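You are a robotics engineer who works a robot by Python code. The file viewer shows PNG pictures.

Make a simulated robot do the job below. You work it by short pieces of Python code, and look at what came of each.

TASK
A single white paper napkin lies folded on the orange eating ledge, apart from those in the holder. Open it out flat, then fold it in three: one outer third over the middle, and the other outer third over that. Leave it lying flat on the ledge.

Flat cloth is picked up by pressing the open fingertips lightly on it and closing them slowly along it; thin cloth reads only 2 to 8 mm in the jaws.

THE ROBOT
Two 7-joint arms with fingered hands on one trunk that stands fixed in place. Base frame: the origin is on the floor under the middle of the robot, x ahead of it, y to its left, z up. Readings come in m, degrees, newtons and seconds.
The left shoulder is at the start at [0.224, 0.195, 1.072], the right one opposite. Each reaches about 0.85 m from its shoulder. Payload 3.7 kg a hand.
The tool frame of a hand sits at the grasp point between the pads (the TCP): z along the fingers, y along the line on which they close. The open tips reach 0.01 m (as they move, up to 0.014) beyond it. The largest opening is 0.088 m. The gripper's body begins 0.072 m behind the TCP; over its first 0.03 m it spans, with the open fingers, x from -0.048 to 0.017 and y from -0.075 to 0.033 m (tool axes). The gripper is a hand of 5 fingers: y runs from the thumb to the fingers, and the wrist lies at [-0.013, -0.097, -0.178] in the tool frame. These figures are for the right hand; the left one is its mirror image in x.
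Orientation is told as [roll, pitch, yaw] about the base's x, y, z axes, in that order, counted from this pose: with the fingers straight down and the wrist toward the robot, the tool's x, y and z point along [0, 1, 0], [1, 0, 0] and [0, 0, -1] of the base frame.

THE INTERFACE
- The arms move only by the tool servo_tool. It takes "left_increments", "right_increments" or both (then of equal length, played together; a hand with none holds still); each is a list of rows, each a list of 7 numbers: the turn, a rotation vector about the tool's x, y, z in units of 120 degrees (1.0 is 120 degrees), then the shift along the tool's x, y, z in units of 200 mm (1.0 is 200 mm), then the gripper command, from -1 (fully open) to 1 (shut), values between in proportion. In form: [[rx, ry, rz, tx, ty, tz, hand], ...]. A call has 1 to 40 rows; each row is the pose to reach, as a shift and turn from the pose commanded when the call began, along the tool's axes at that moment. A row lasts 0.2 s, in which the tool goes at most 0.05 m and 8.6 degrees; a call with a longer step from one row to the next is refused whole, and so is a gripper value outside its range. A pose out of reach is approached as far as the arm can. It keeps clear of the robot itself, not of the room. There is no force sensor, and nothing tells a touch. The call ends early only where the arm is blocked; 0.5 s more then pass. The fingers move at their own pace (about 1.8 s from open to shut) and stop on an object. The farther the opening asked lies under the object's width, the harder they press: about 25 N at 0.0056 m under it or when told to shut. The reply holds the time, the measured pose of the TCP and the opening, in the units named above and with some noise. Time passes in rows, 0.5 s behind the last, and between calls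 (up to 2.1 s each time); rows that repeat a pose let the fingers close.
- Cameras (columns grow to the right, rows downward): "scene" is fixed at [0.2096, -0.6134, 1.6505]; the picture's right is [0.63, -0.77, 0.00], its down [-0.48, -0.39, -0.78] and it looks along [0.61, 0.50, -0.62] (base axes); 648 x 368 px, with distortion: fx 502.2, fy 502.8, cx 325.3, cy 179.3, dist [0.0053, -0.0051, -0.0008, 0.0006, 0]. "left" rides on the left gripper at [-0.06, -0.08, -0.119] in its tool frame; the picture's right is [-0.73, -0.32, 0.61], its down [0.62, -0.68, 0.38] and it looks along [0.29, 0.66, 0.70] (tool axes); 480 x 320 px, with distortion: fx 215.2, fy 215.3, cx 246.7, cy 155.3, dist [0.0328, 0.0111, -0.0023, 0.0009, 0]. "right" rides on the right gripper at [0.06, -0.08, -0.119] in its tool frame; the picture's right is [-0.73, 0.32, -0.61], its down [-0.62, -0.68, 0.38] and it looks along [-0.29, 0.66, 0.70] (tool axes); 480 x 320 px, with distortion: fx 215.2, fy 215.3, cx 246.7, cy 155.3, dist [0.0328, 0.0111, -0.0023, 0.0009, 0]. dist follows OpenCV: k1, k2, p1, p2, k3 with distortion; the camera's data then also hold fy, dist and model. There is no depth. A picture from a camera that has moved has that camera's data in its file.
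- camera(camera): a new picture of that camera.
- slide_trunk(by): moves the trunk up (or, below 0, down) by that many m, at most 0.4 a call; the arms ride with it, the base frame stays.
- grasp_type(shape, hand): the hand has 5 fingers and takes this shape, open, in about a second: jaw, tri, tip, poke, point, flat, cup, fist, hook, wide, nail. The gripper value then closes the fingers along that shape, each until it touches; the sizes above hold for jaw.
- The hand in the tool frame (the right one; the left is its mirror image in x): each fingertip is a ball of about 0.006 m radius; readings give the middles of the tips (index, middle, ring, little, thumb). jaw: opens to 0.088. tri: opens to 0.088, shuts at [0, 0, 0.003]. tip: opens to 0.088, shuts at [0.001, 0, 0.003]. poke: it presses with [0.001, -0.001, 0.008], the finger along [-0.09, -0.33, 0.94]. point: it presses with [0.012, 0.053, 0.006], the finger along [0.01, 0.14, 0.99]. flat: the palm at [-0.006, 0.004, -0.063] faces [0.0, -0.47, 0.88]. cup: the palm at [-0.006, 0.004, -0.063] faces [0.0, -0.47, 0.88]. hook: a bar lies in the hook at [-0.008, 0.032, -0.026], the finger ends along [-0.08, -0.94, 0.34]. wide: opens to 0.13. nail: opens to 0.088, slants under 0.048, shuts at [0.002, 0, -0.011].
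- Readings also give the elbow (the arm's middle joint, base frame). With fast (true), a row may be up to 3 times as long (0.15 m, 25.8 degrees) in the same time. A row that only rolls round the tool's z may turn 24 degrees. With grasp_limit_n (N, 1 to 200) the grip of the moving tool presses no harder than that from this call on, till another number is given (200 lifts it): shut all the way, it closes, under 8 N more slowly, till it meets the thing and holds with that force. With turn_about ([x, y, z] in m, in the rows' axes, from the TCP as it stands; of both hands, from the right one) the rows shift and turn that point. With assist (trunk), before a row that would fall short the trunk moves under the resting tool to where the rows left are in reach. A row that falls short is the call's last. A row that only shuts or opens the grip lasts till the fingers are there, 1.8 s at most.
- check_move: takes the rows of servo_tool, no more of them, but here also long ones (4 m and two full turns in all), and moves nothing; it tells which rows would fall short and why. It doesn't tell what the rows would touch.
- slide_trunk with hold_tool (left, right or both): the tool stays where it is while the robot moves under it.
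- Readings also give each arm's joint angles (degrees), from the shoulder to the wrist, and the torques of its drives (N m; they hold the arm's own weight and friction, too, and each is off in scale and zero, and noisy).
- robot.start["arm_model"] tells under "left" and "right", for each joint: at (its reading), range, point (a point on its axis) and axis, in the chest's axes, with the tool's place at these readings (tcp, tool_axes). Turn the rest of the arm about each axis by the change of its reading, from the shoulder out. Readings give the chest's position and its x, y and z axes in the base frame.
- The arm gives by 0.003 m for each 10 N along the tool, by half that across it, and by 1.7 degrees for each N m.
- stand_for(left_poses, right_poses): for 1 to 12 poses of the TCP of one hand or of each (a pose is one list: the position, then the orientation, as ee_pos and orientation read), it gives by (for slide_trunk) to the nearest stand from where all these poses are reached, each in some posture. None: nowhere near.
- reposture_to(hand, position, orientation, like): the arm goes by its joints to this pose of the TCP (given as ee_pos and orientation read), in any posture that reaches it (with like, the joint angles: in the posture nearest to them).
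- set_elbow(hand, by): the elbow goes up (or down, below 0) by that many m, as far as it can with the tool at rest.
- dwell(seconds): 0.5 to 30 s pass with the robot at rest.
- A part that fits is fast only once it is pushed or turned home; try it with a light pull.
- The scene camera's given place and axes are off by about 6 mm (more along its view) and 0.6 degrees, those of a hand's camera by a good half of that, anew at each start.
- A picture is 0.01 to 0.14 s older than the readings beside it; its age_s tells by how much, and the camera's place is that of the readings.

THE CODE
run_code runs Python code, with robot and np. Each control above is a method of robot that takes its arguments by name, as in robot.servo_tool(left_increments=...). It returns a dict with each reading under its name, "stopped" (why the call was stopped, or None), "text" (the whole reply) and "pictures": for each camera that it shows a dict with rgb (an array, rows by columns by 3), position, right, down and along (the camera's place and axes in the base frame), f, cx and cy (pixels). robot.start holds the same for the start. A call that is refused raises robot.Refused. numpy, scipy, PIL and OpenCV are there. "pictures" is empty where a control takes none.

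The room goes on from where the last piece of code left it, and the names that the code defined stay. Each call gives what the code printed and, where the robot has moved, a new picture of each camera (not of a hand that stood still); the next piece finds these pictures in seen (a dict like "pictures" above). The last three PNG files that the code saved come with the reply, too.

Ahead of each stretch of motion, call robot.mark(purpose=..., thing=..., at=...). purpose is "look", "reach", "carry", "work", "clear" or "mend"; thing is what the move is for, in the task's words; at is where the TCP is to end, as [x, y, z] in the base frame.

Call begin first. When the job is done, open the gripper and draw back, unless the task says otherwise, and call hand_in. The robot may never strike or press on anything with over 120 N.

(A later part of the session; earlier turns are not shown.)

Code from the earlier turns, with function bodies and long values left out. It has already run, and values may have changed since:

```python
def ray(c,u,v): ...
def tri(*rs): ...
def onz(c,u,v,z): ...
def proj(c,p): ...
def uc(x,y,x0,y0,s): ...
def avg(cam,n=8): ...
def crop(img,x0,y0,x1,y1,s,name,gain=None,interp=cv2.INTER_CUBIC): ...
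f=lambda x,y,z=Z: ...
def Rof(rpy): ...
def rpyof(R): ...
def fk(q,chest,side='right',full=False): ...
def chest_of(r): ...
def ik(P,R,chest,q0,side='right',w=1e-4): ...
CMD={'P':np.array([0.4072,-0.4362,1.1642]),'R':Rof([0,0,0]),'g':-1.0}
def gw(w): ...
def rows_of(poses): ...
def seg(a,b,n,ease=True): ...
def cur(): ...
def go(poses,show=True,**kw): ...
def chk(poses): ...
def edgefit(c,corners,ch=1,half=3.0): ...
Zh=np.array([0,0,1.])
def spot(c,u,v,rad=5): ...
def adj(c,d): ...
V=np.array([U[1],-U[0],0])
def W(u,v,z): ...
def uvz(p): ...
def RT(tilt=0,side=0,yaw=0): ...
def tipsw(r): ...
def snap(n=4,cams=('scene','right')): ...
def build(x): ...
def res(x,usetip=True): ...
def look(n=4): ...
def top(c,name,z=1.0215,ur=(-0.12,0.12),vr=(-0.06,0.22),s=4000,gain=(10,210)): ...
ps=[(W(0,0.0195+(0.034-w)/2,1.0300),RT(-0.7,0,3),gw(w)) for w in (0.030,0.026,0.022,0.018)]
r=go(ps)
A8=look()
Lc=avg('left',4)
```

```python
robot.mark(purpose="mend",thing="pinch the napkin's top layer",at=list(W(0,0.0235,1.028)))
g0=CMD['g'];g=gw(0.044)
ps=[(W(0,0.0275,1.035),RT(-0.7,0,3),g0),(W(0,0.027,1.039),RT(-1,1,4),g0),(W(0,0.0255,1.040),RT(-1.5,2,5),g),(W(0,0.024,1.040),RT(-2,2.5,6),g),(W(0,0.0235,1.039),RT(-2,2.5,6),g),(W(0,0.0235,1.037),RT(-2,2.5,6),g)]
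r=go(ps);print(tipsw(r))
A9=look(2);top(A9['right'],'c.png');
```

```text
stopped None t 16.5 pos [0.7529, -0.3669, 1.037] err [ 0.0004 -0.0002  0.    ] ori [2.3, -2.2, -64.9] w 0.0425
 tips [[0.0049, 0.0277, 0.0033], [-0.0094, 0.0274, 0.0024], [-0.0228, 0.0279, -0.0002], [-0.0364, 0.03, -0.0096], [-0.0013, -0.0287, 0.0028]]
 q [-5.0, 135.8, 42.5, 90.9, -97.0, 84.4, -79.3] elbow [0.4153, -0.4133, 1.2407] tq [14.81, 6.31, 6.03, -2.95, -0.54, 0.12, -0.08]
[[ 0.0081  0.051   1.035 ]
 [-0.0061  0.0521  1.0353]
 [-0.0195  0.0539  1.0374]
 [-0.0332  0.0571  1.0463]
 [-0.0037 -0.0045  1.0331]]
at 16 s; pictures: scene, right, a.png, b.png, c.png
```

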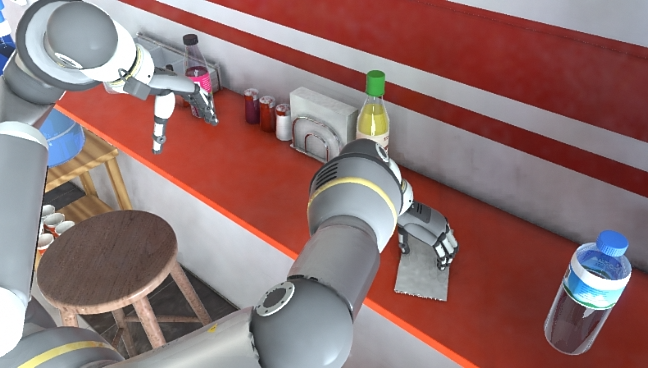

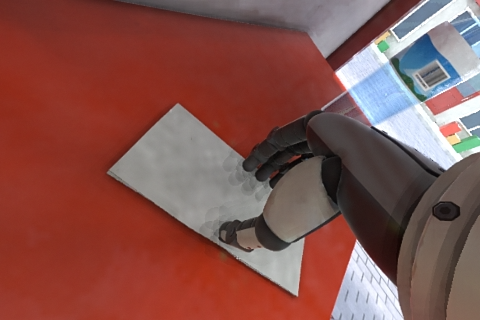

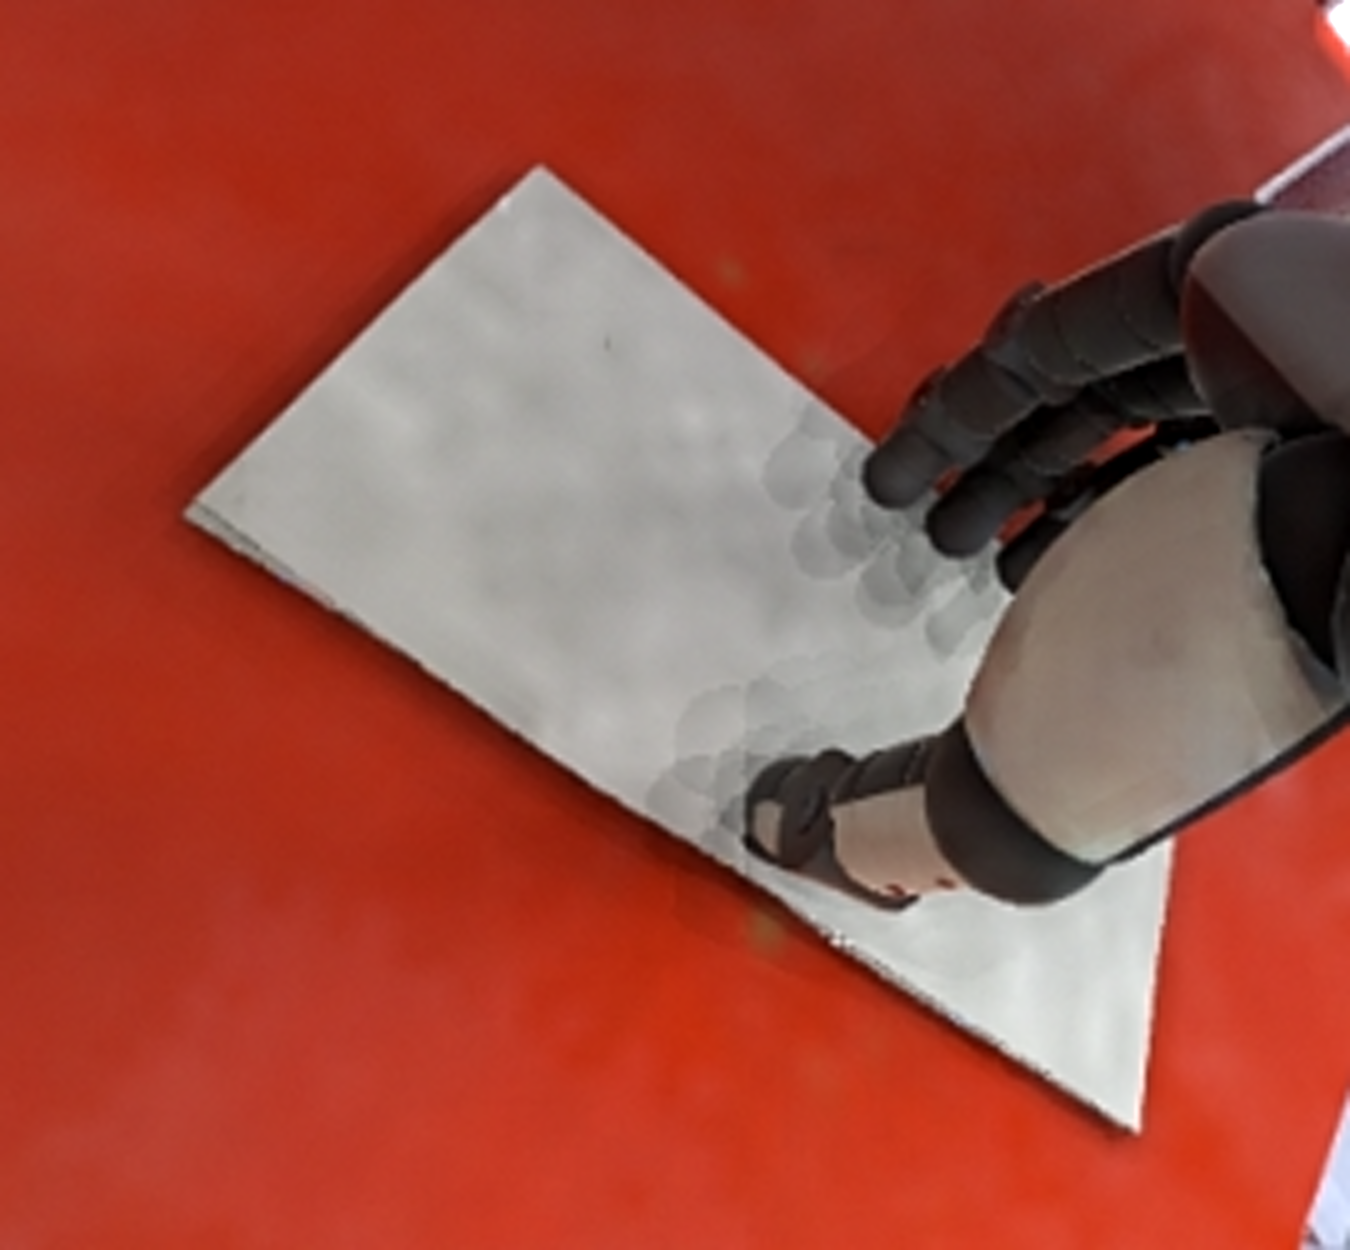

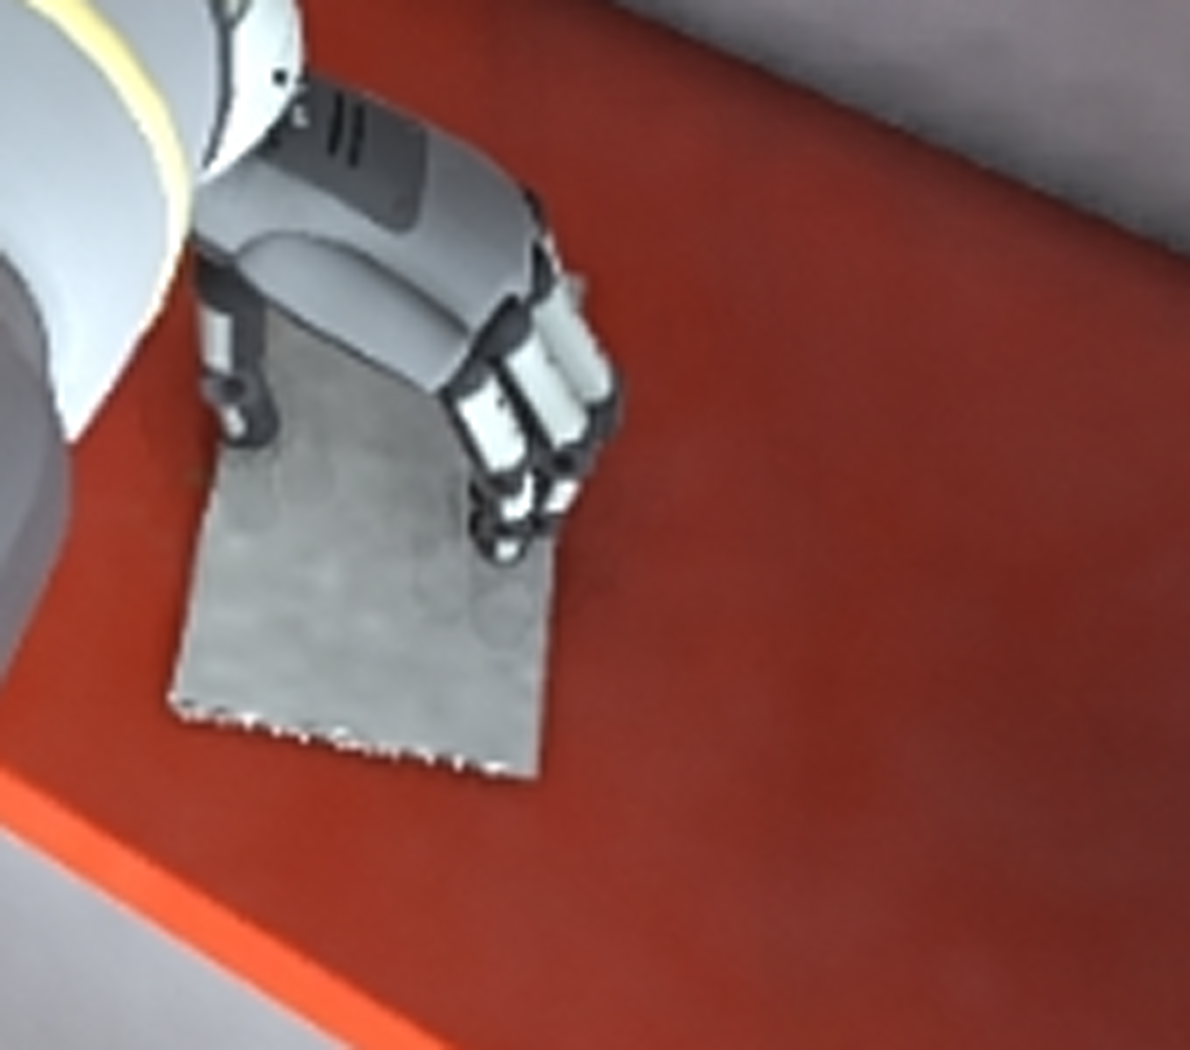

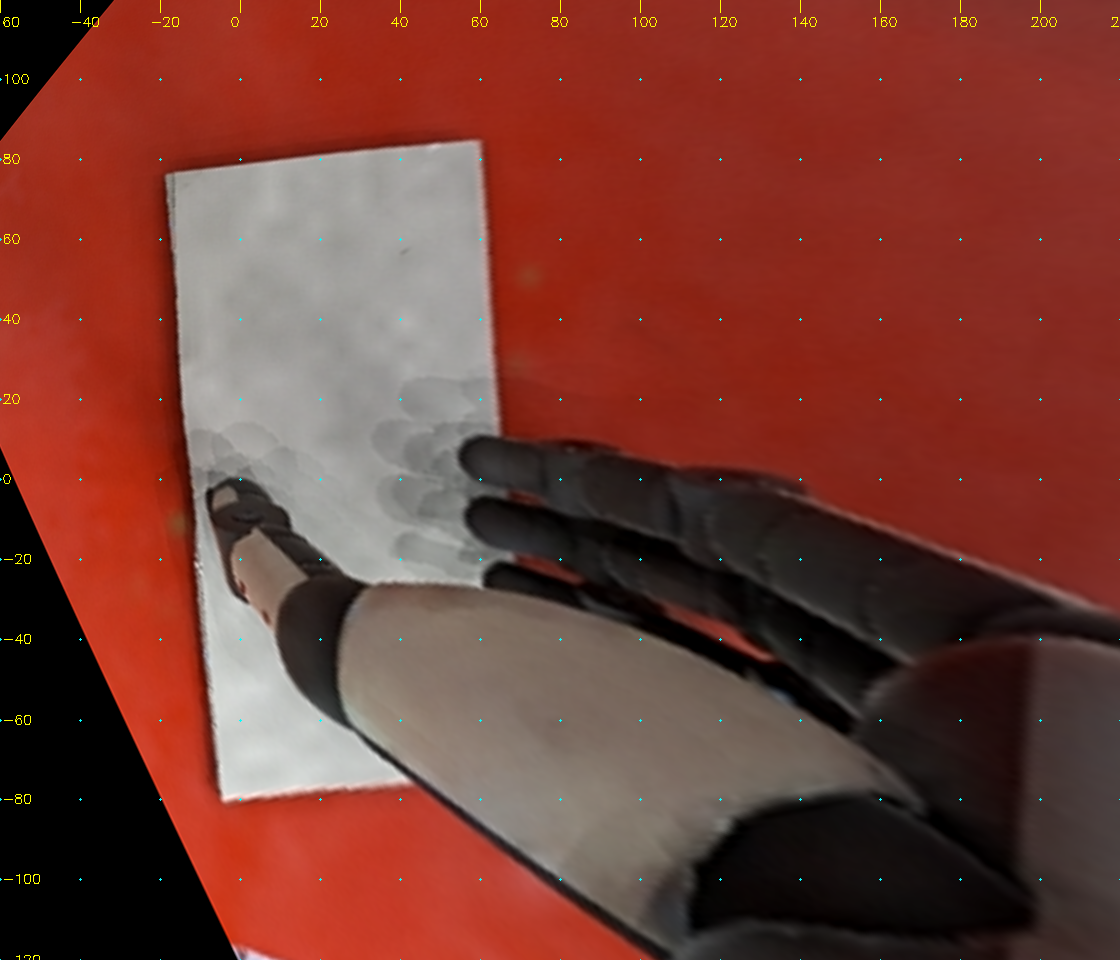

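```python
robot.mark(purpose="work",thing="pinch the napkin's top layer",at=list(W(0,0.030,1.028)))
g=CMD['g'];Rg=RT(-0.9,2.5,5.5)
r=go([(W(0,0.0225,1.033),RT(-1.3,2.5,5.5),g),(W(0,0.022,1.030),Rg,g),(W(0,0.022,1.028),Rg,g)]);print(tipsw(r))
ps=[(W(0.1*(0.044-w)/2,0.022+(0.044-w)/2,1.028),Rg,gw(w)) for w in (0.040,0.036,0.032,0.028)]
r=go(ps);print(tipsw(r))
A10=look()
Lc=avg('left',4)
crop(Lc['raw'],360,0,480,60,12,'c.png',(10,160))
```

```text
stopped None t 17.3 pos [0.7518, -0.365, 1.0309] err [-0.0002  0.0003  0.0029] ori [2.9, -1.1, -65.3] w 0.0421
 tips [[0.0049, 0.0277, 0.0033], [-0.0094, 0.0274, 0.0024], [-0.0228, 0.0279, -0.0002], [-0.0364, 0.03, -0.0096], [0.0, -0.028, 0.0023]]
 q [-5.7, 135.6, 42.6, 90.8, -96.3, 83.8, -78.6] elbow [0.4118, -0.4134, 1.2388] tq [10.45, 5.67, 4.67, -2.35, 0.21, 0.03, -0.12]
[[ 0.0076  0.0488  1.0284]
 [-0.0067  0.0499  1.0286]
 [-0.0201  0.0516  1.0305]
 [-0.0339  0.0549  1.0392]
 [-0.0026 -0.0061  1.0281]]
stopped None t 18.6 pos [0.7554, -0.3717, 1.0288] err [0.     0.0008 0.0008] ori [2.4, -0.9, -65.2] w 0.0167
 tips [[0.0049, 0.0113, 0.0021], [-0.0087, 0.0135, 0.0023], [-0.023, 0.0115, 0.0], [-0.0361, 0.0134, -0.01], [0.0013, -0.0043, -0.0013]]
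 q [-6.1, 135.5, 42.3, 89.4, -96.3, 83.3, -80.0] elbow [0.4169, -0.412, 1.2379] tq [12.04, 6.11, 5.75, -2.3, 0.37, -0.02, -0.07]
[[ 0.0072  0.04    1.0271]
 [-0.0062  0.0435  1.0264]
 [-0.0207  0.0429  1.028 ]
 [-0.0339  0.0459  1.0375]
 [ 0.0019  0.0248  1.0301]]
at 19 s; pictures: scene, right, a.png, b.png, c.png
```

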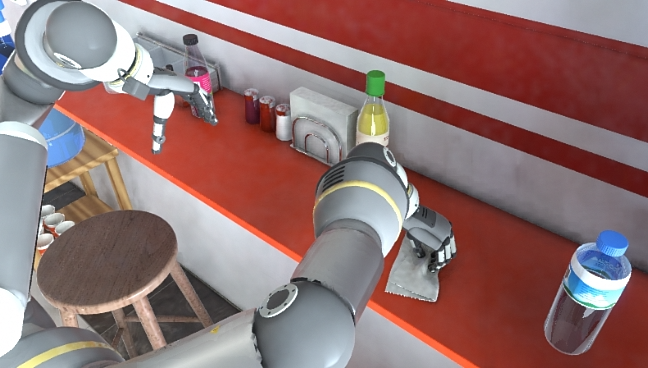

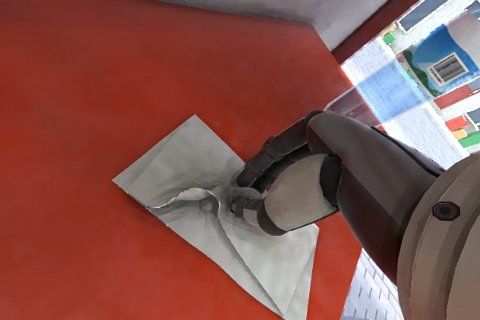

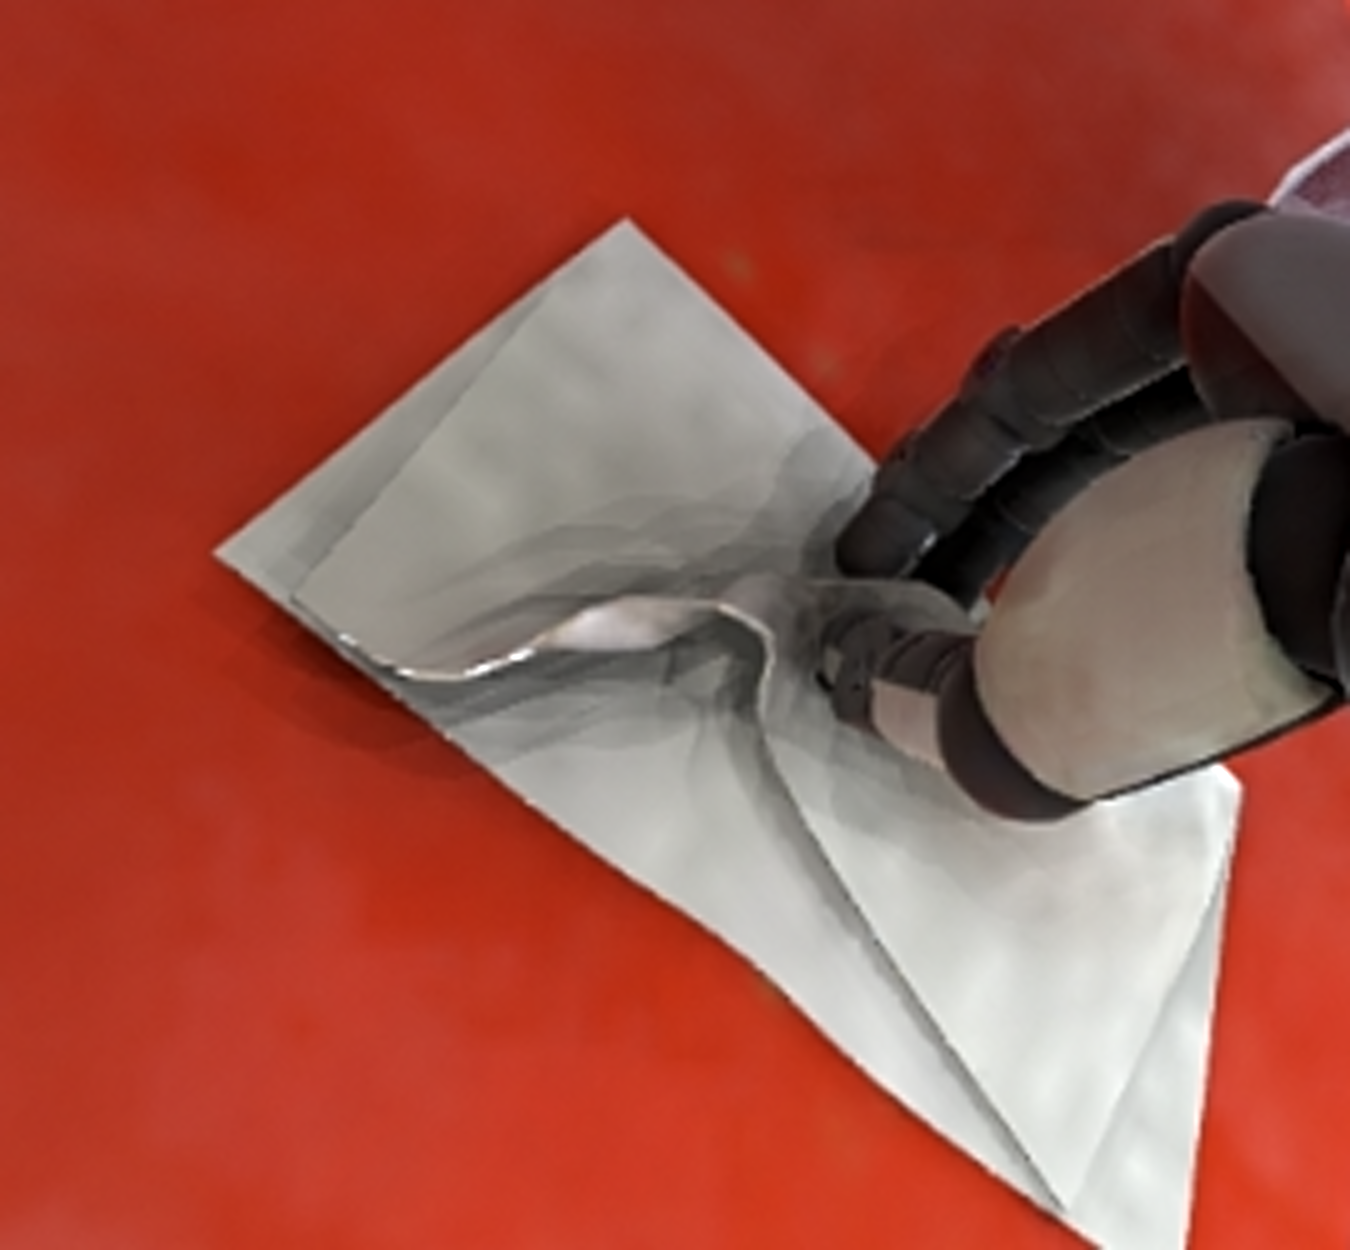

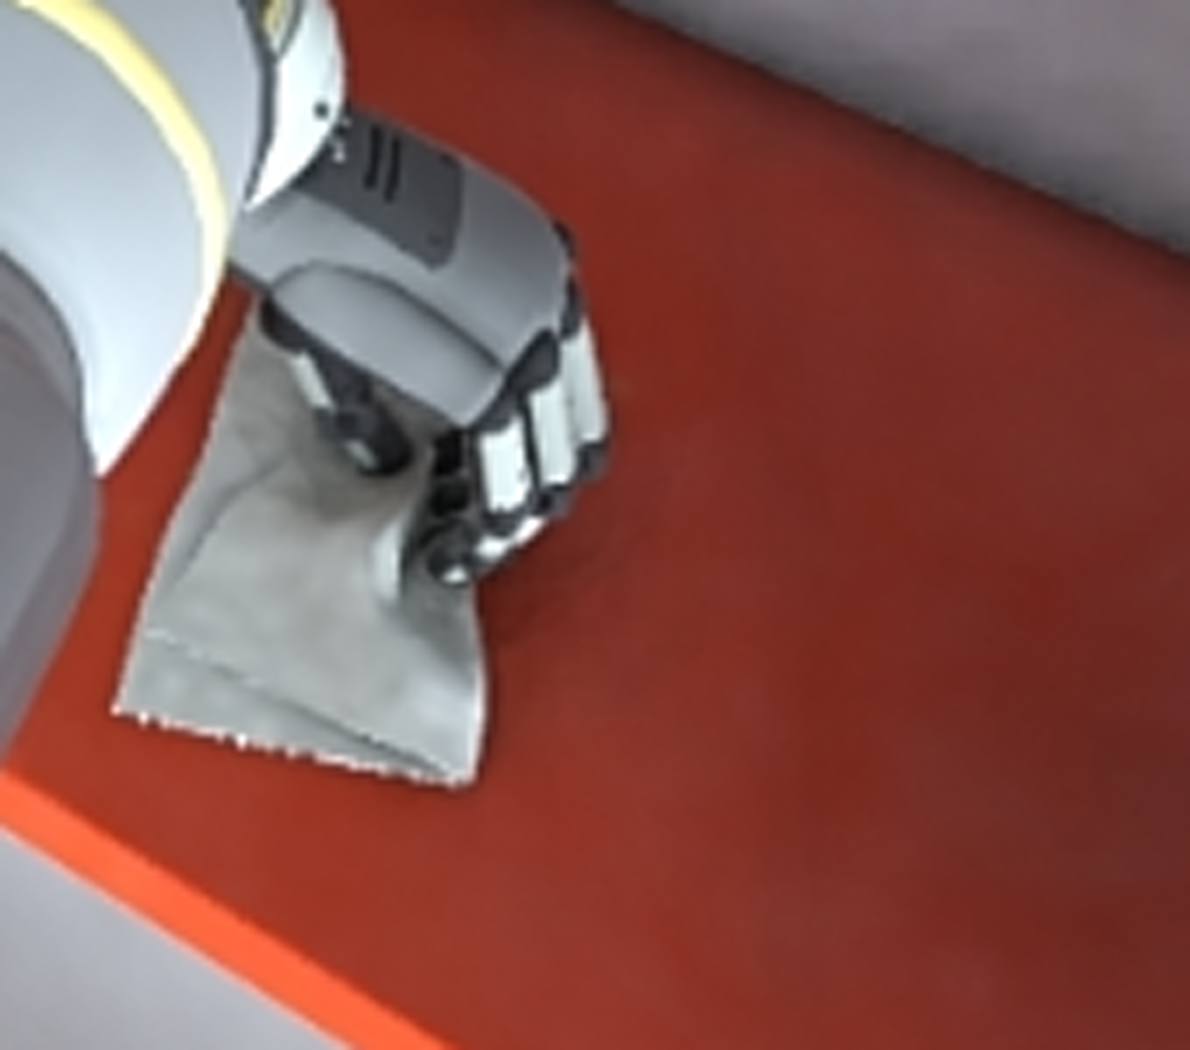

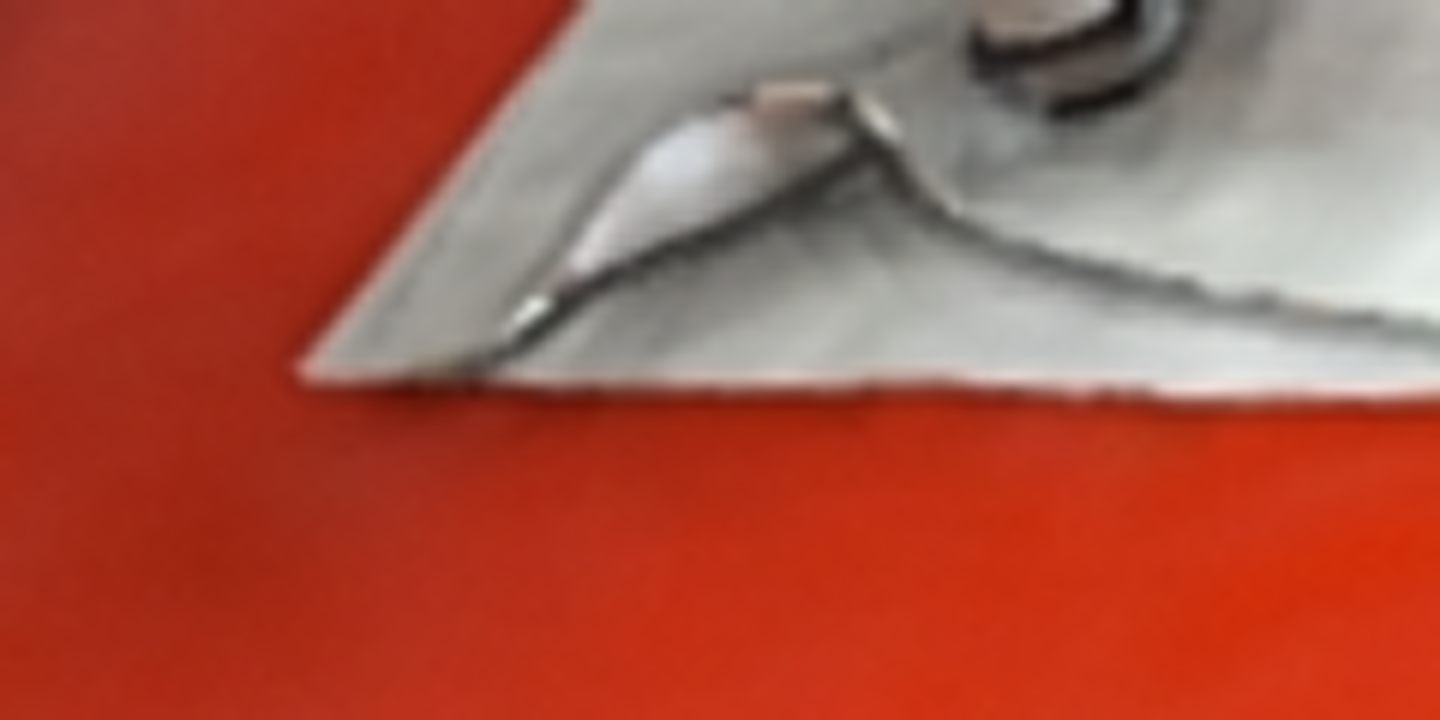

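```python
P=CMD['P'].copy()
r=go([(P+V*0.001,Rg,gw(0.012)),(P+V*0.002+Zh*0.0005,Rg,1.0),(P+V*0.002+Zh*0.001,Rg,1.0),(P+V*0.002+Zh*0.0015,Rg,1.0)]);print(tipsw(r))
A11=look()
Lc=avg('left',4)
crop(Lc['raw'],360,0,480,60,12,'c.png',(10,160))
```

```text
stopped None t 20.7 pos [0.7554, -0.3741, 1.0303] err [-0.0006  0.0003  0.0008] ori [2.4, -0.8, -65.2] w 0.0063
 tips [[0.0105, 0.0044, 0.0004], [-0.009, 0.0098, 0.0019], [-0.0227, 0.0045, -0.0009], [-0.0362, 0.0073, -0.0105], [-0.001, 0.0016, -0.0018]]
 q [-5.9, 135.3, 42.2, 89.1, -96.2, 83.2, -80.5] elbow [0.4124, -0.4146, 1.2364] tq [14.27, 6.87, 5.9, -3.41, -0.26, 0.12, -0.07]
[[ 0.0112  0.0348  1.0304]
 [-0.0076  0.0421  1.0282]
 [-0.0219  0.0381  1.0303]
 [-0.0354  0.0421  1.0394]
 [-0.0006  0.0331  1.0321]]
at 21 s; pictures: scene, right, a.png, b.png, c.png
```

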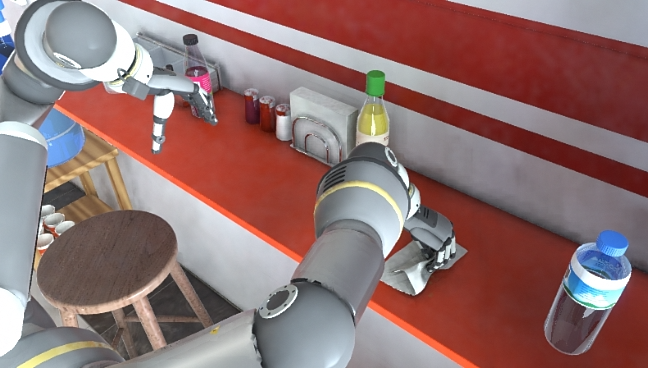

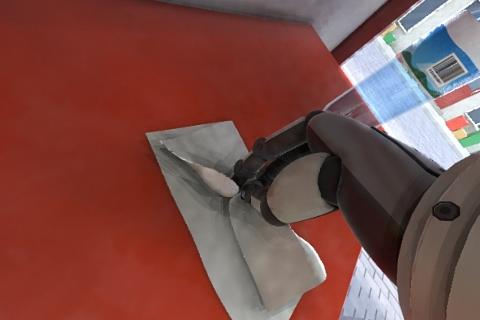

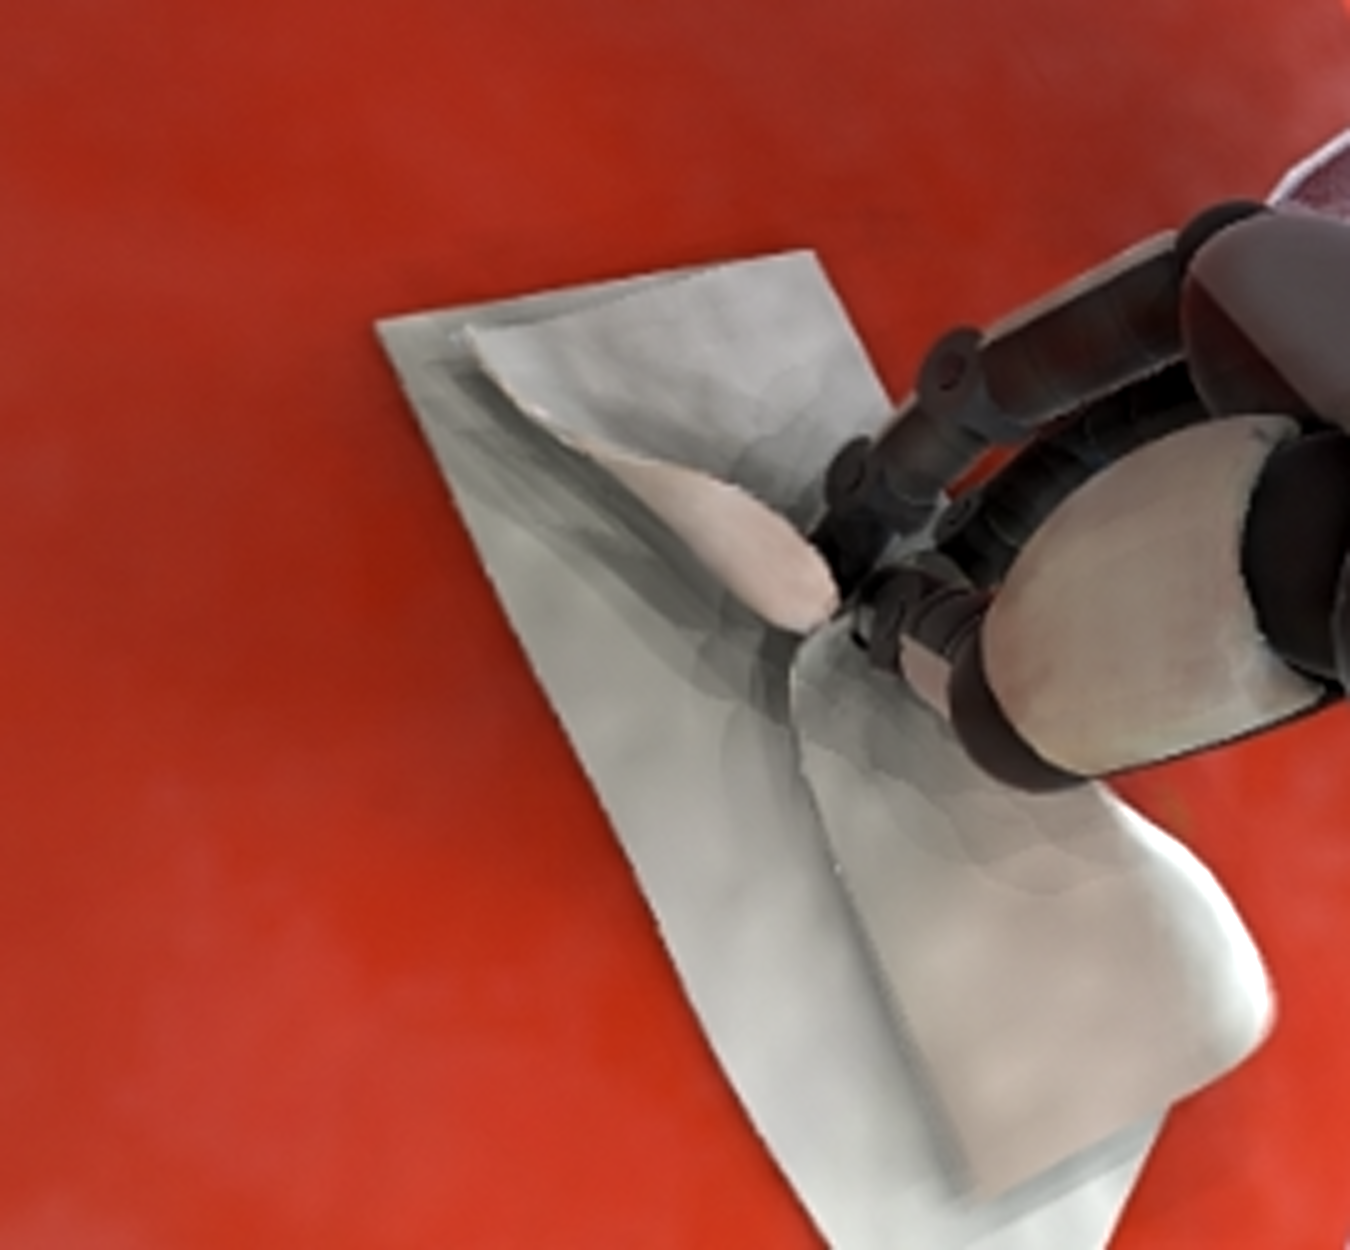

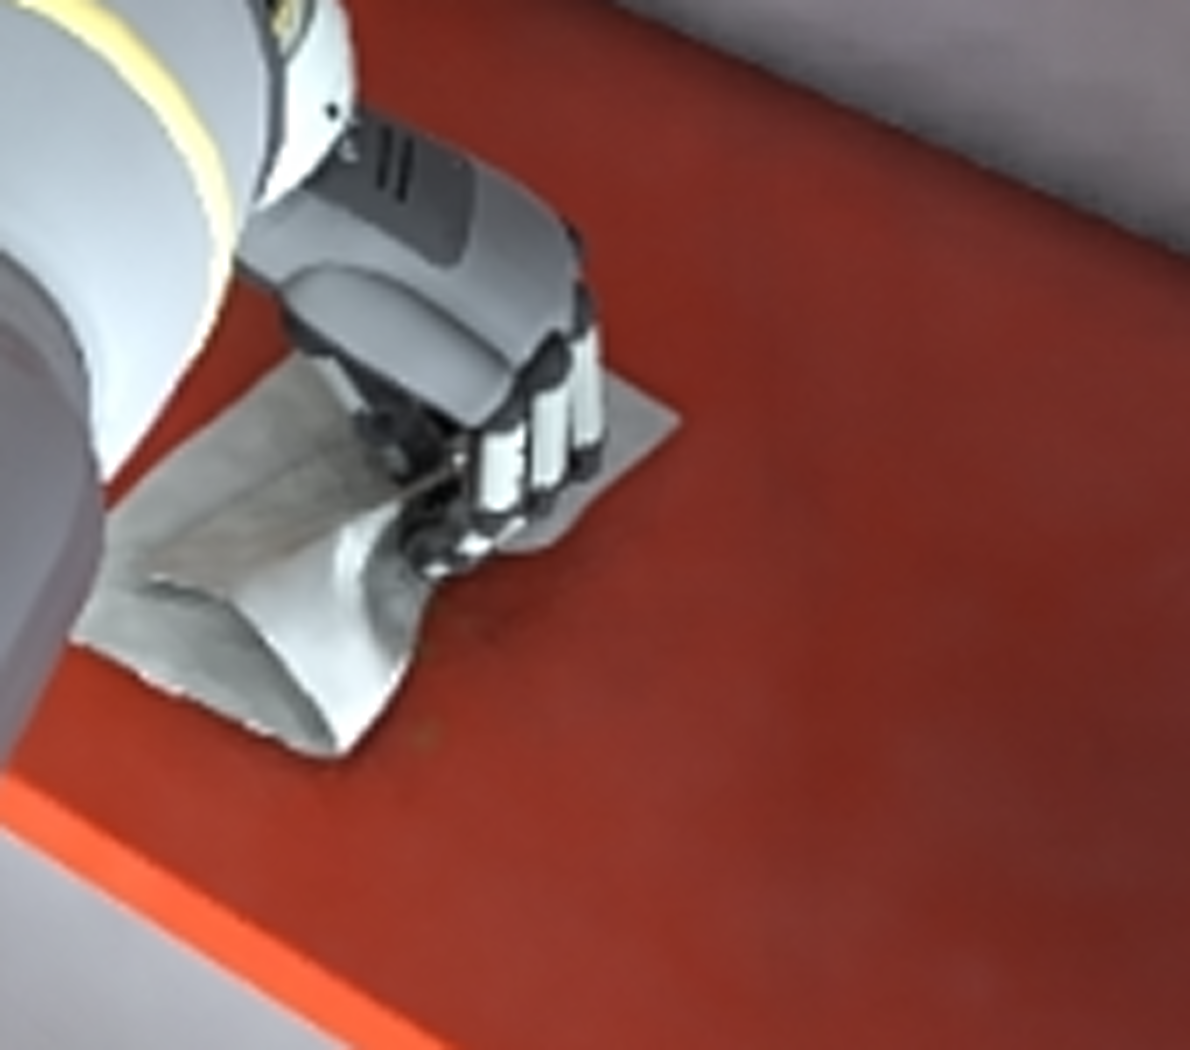

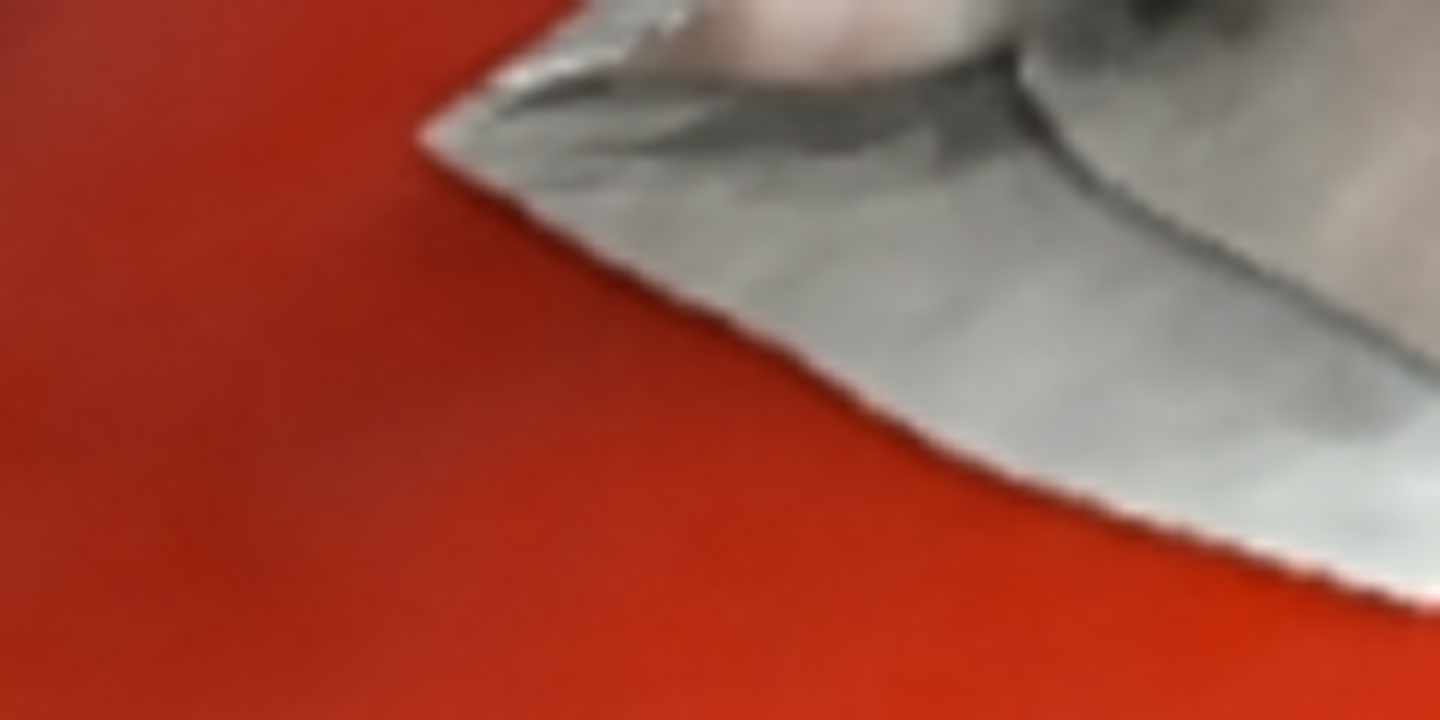

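```python
top(A11['right'],'a.png',vr=(-0.10,0.20));top(A11['scene'],'b.png',vr=(-0.10,0.20),gain=(10,250));
print(uvz([[0.638,y,1.02] for y in (-0.3,-0.35,-0.4,-0.45,-0.5)]))
```

```text
[[-0.086  -0.0773  1.02  ]
 [-0.1025 -0.0301  1.02  ]
 [-0.119   0.0171  1.02  ]
 [-0.1356  0.0643  1.02  ]
 [-0.1521  0.1115  1.02  ]]
at 21 s; pictures: a.png, b.png
```

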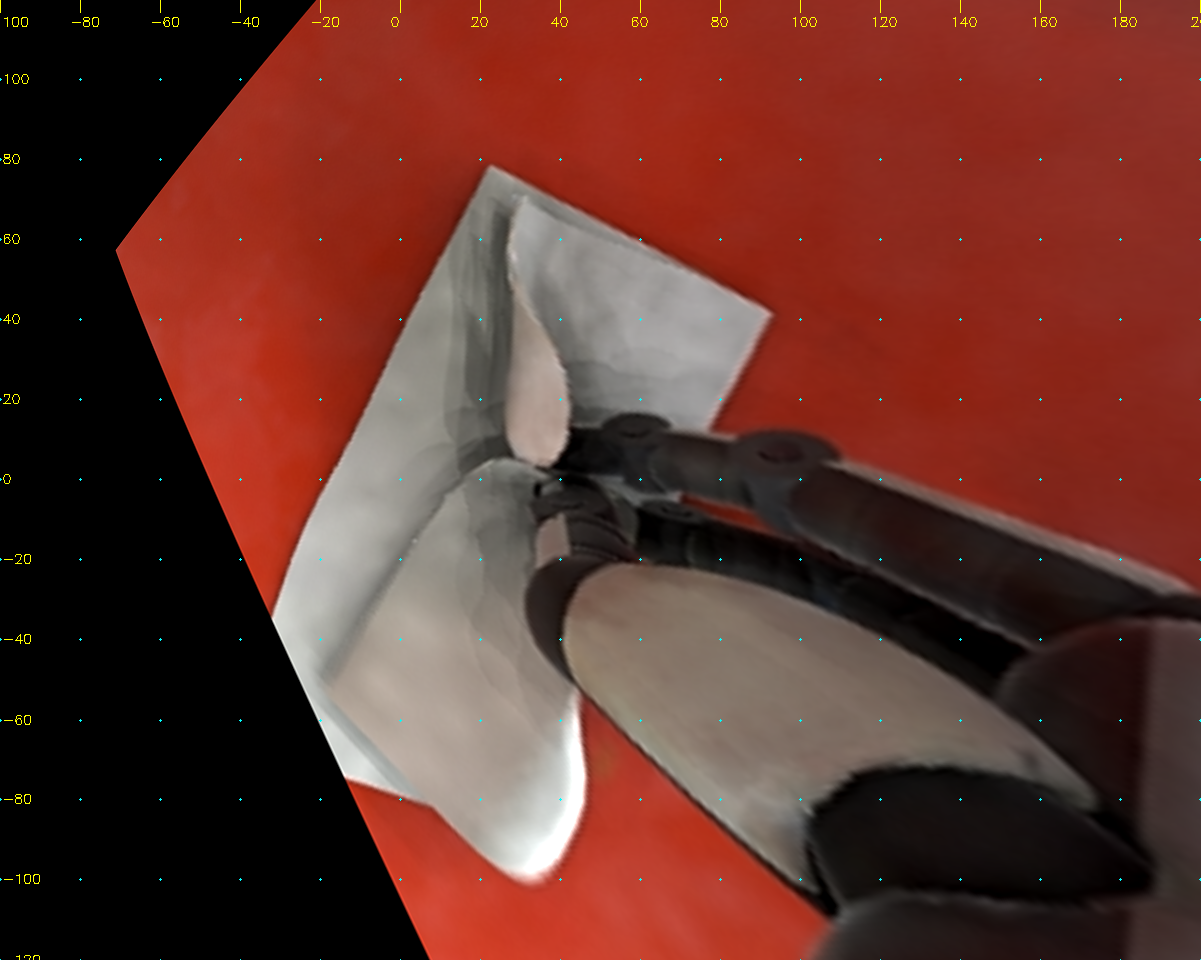

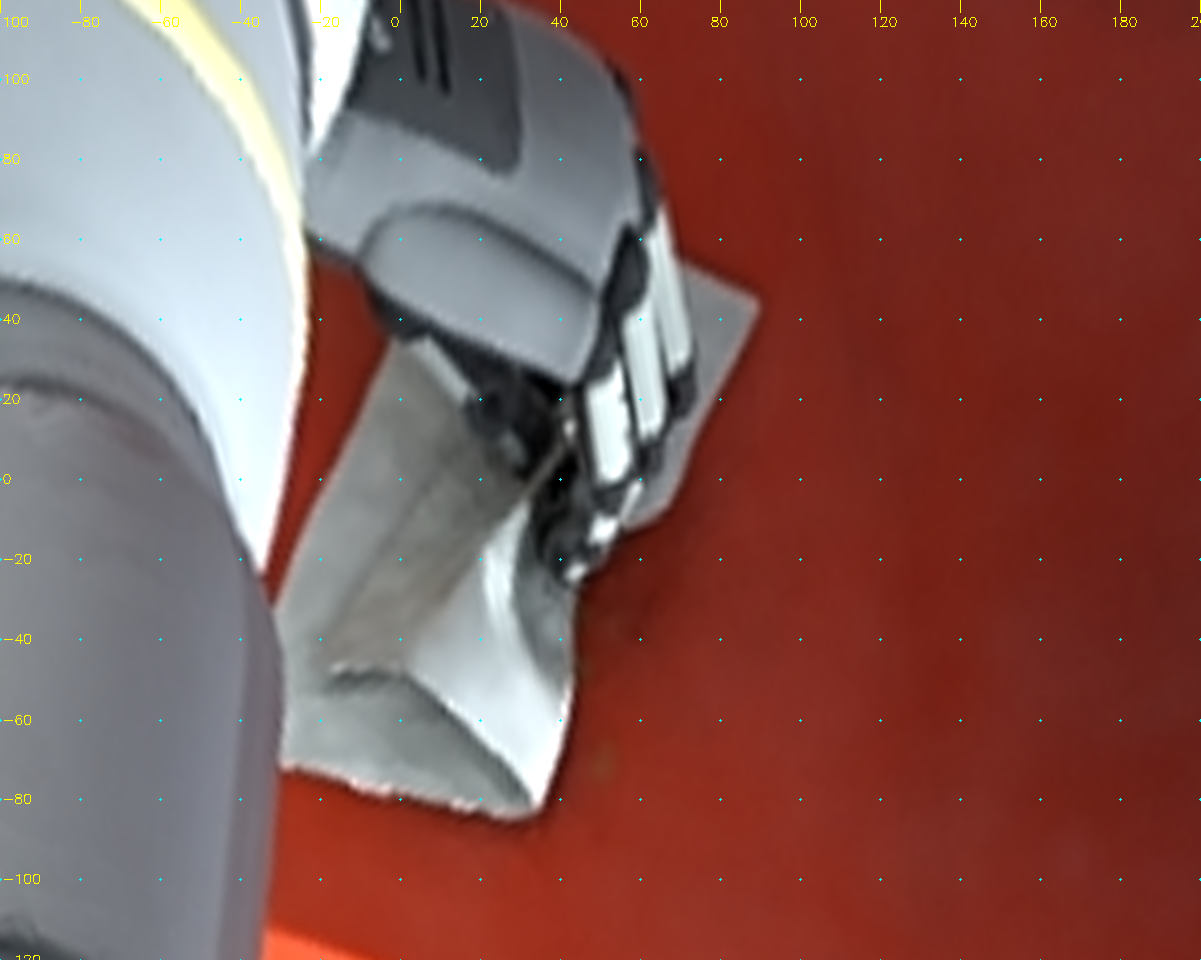

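```python
robot.mark(purpose="work",thing="open the napkin out",at=list(W(0.0,0.065,1.08)))
a=(W(0.002,0.037,1.055),RT(0,1,10),1.0);b=(W(0.002,0.065,1.08),RT(0,0,20),1.0)
r=go(seg(cur(),a,4,False)+seg(a,b,5,False));print(tipsw(r))
def look(n=3):
    A=snap(n)
    crop(A['right']['raw'],40,40,380,320,4,'a.png',(10,210))
    crop(A['scene']['raw'],350,170,540,340,6,'b.png')
    return A
A12=look()
Lc=avg('left',4)
crop(Lc['raw'],360,0,480,60,10,'c.png',(10,160))
```

```text
stopped None t 24.1 pos [0.7693, -0.4047, 1.0785] err [ 0.0012  0.0005 -0.0015] ori [0.2, -0.1, -50.8] w 0.0007
 tips [[0.0063, 0.0034, 0.0024], [-0.0111, 0.0103, 0.0038], [-0.0223, 0.0035, 0.0014], [-0.0357, 0.0029, -0.0099], [-0.003, 0.0052, -0.0016]]
 q [-3.3, 133.4, 43.8, 80.7, -93.6, 79.0, -105.0] elbow [0.4005, -0.4231, 1.2403] tq [13.98, 8.15, 6.51, -3.28, -0.4, -0.24, -0.02]
[[ 0.0104  0.066   1.0761]
 [-0.0036  0.0784  1.0747]
 [-0.0165  0.0758  1.077 ]
 [-0.0293  0.0798  1.0883]
 [ 0.0023  0.0709  1.0801]]
at 24 s; pictures: scene, right, a.png, b.png, c.png
```

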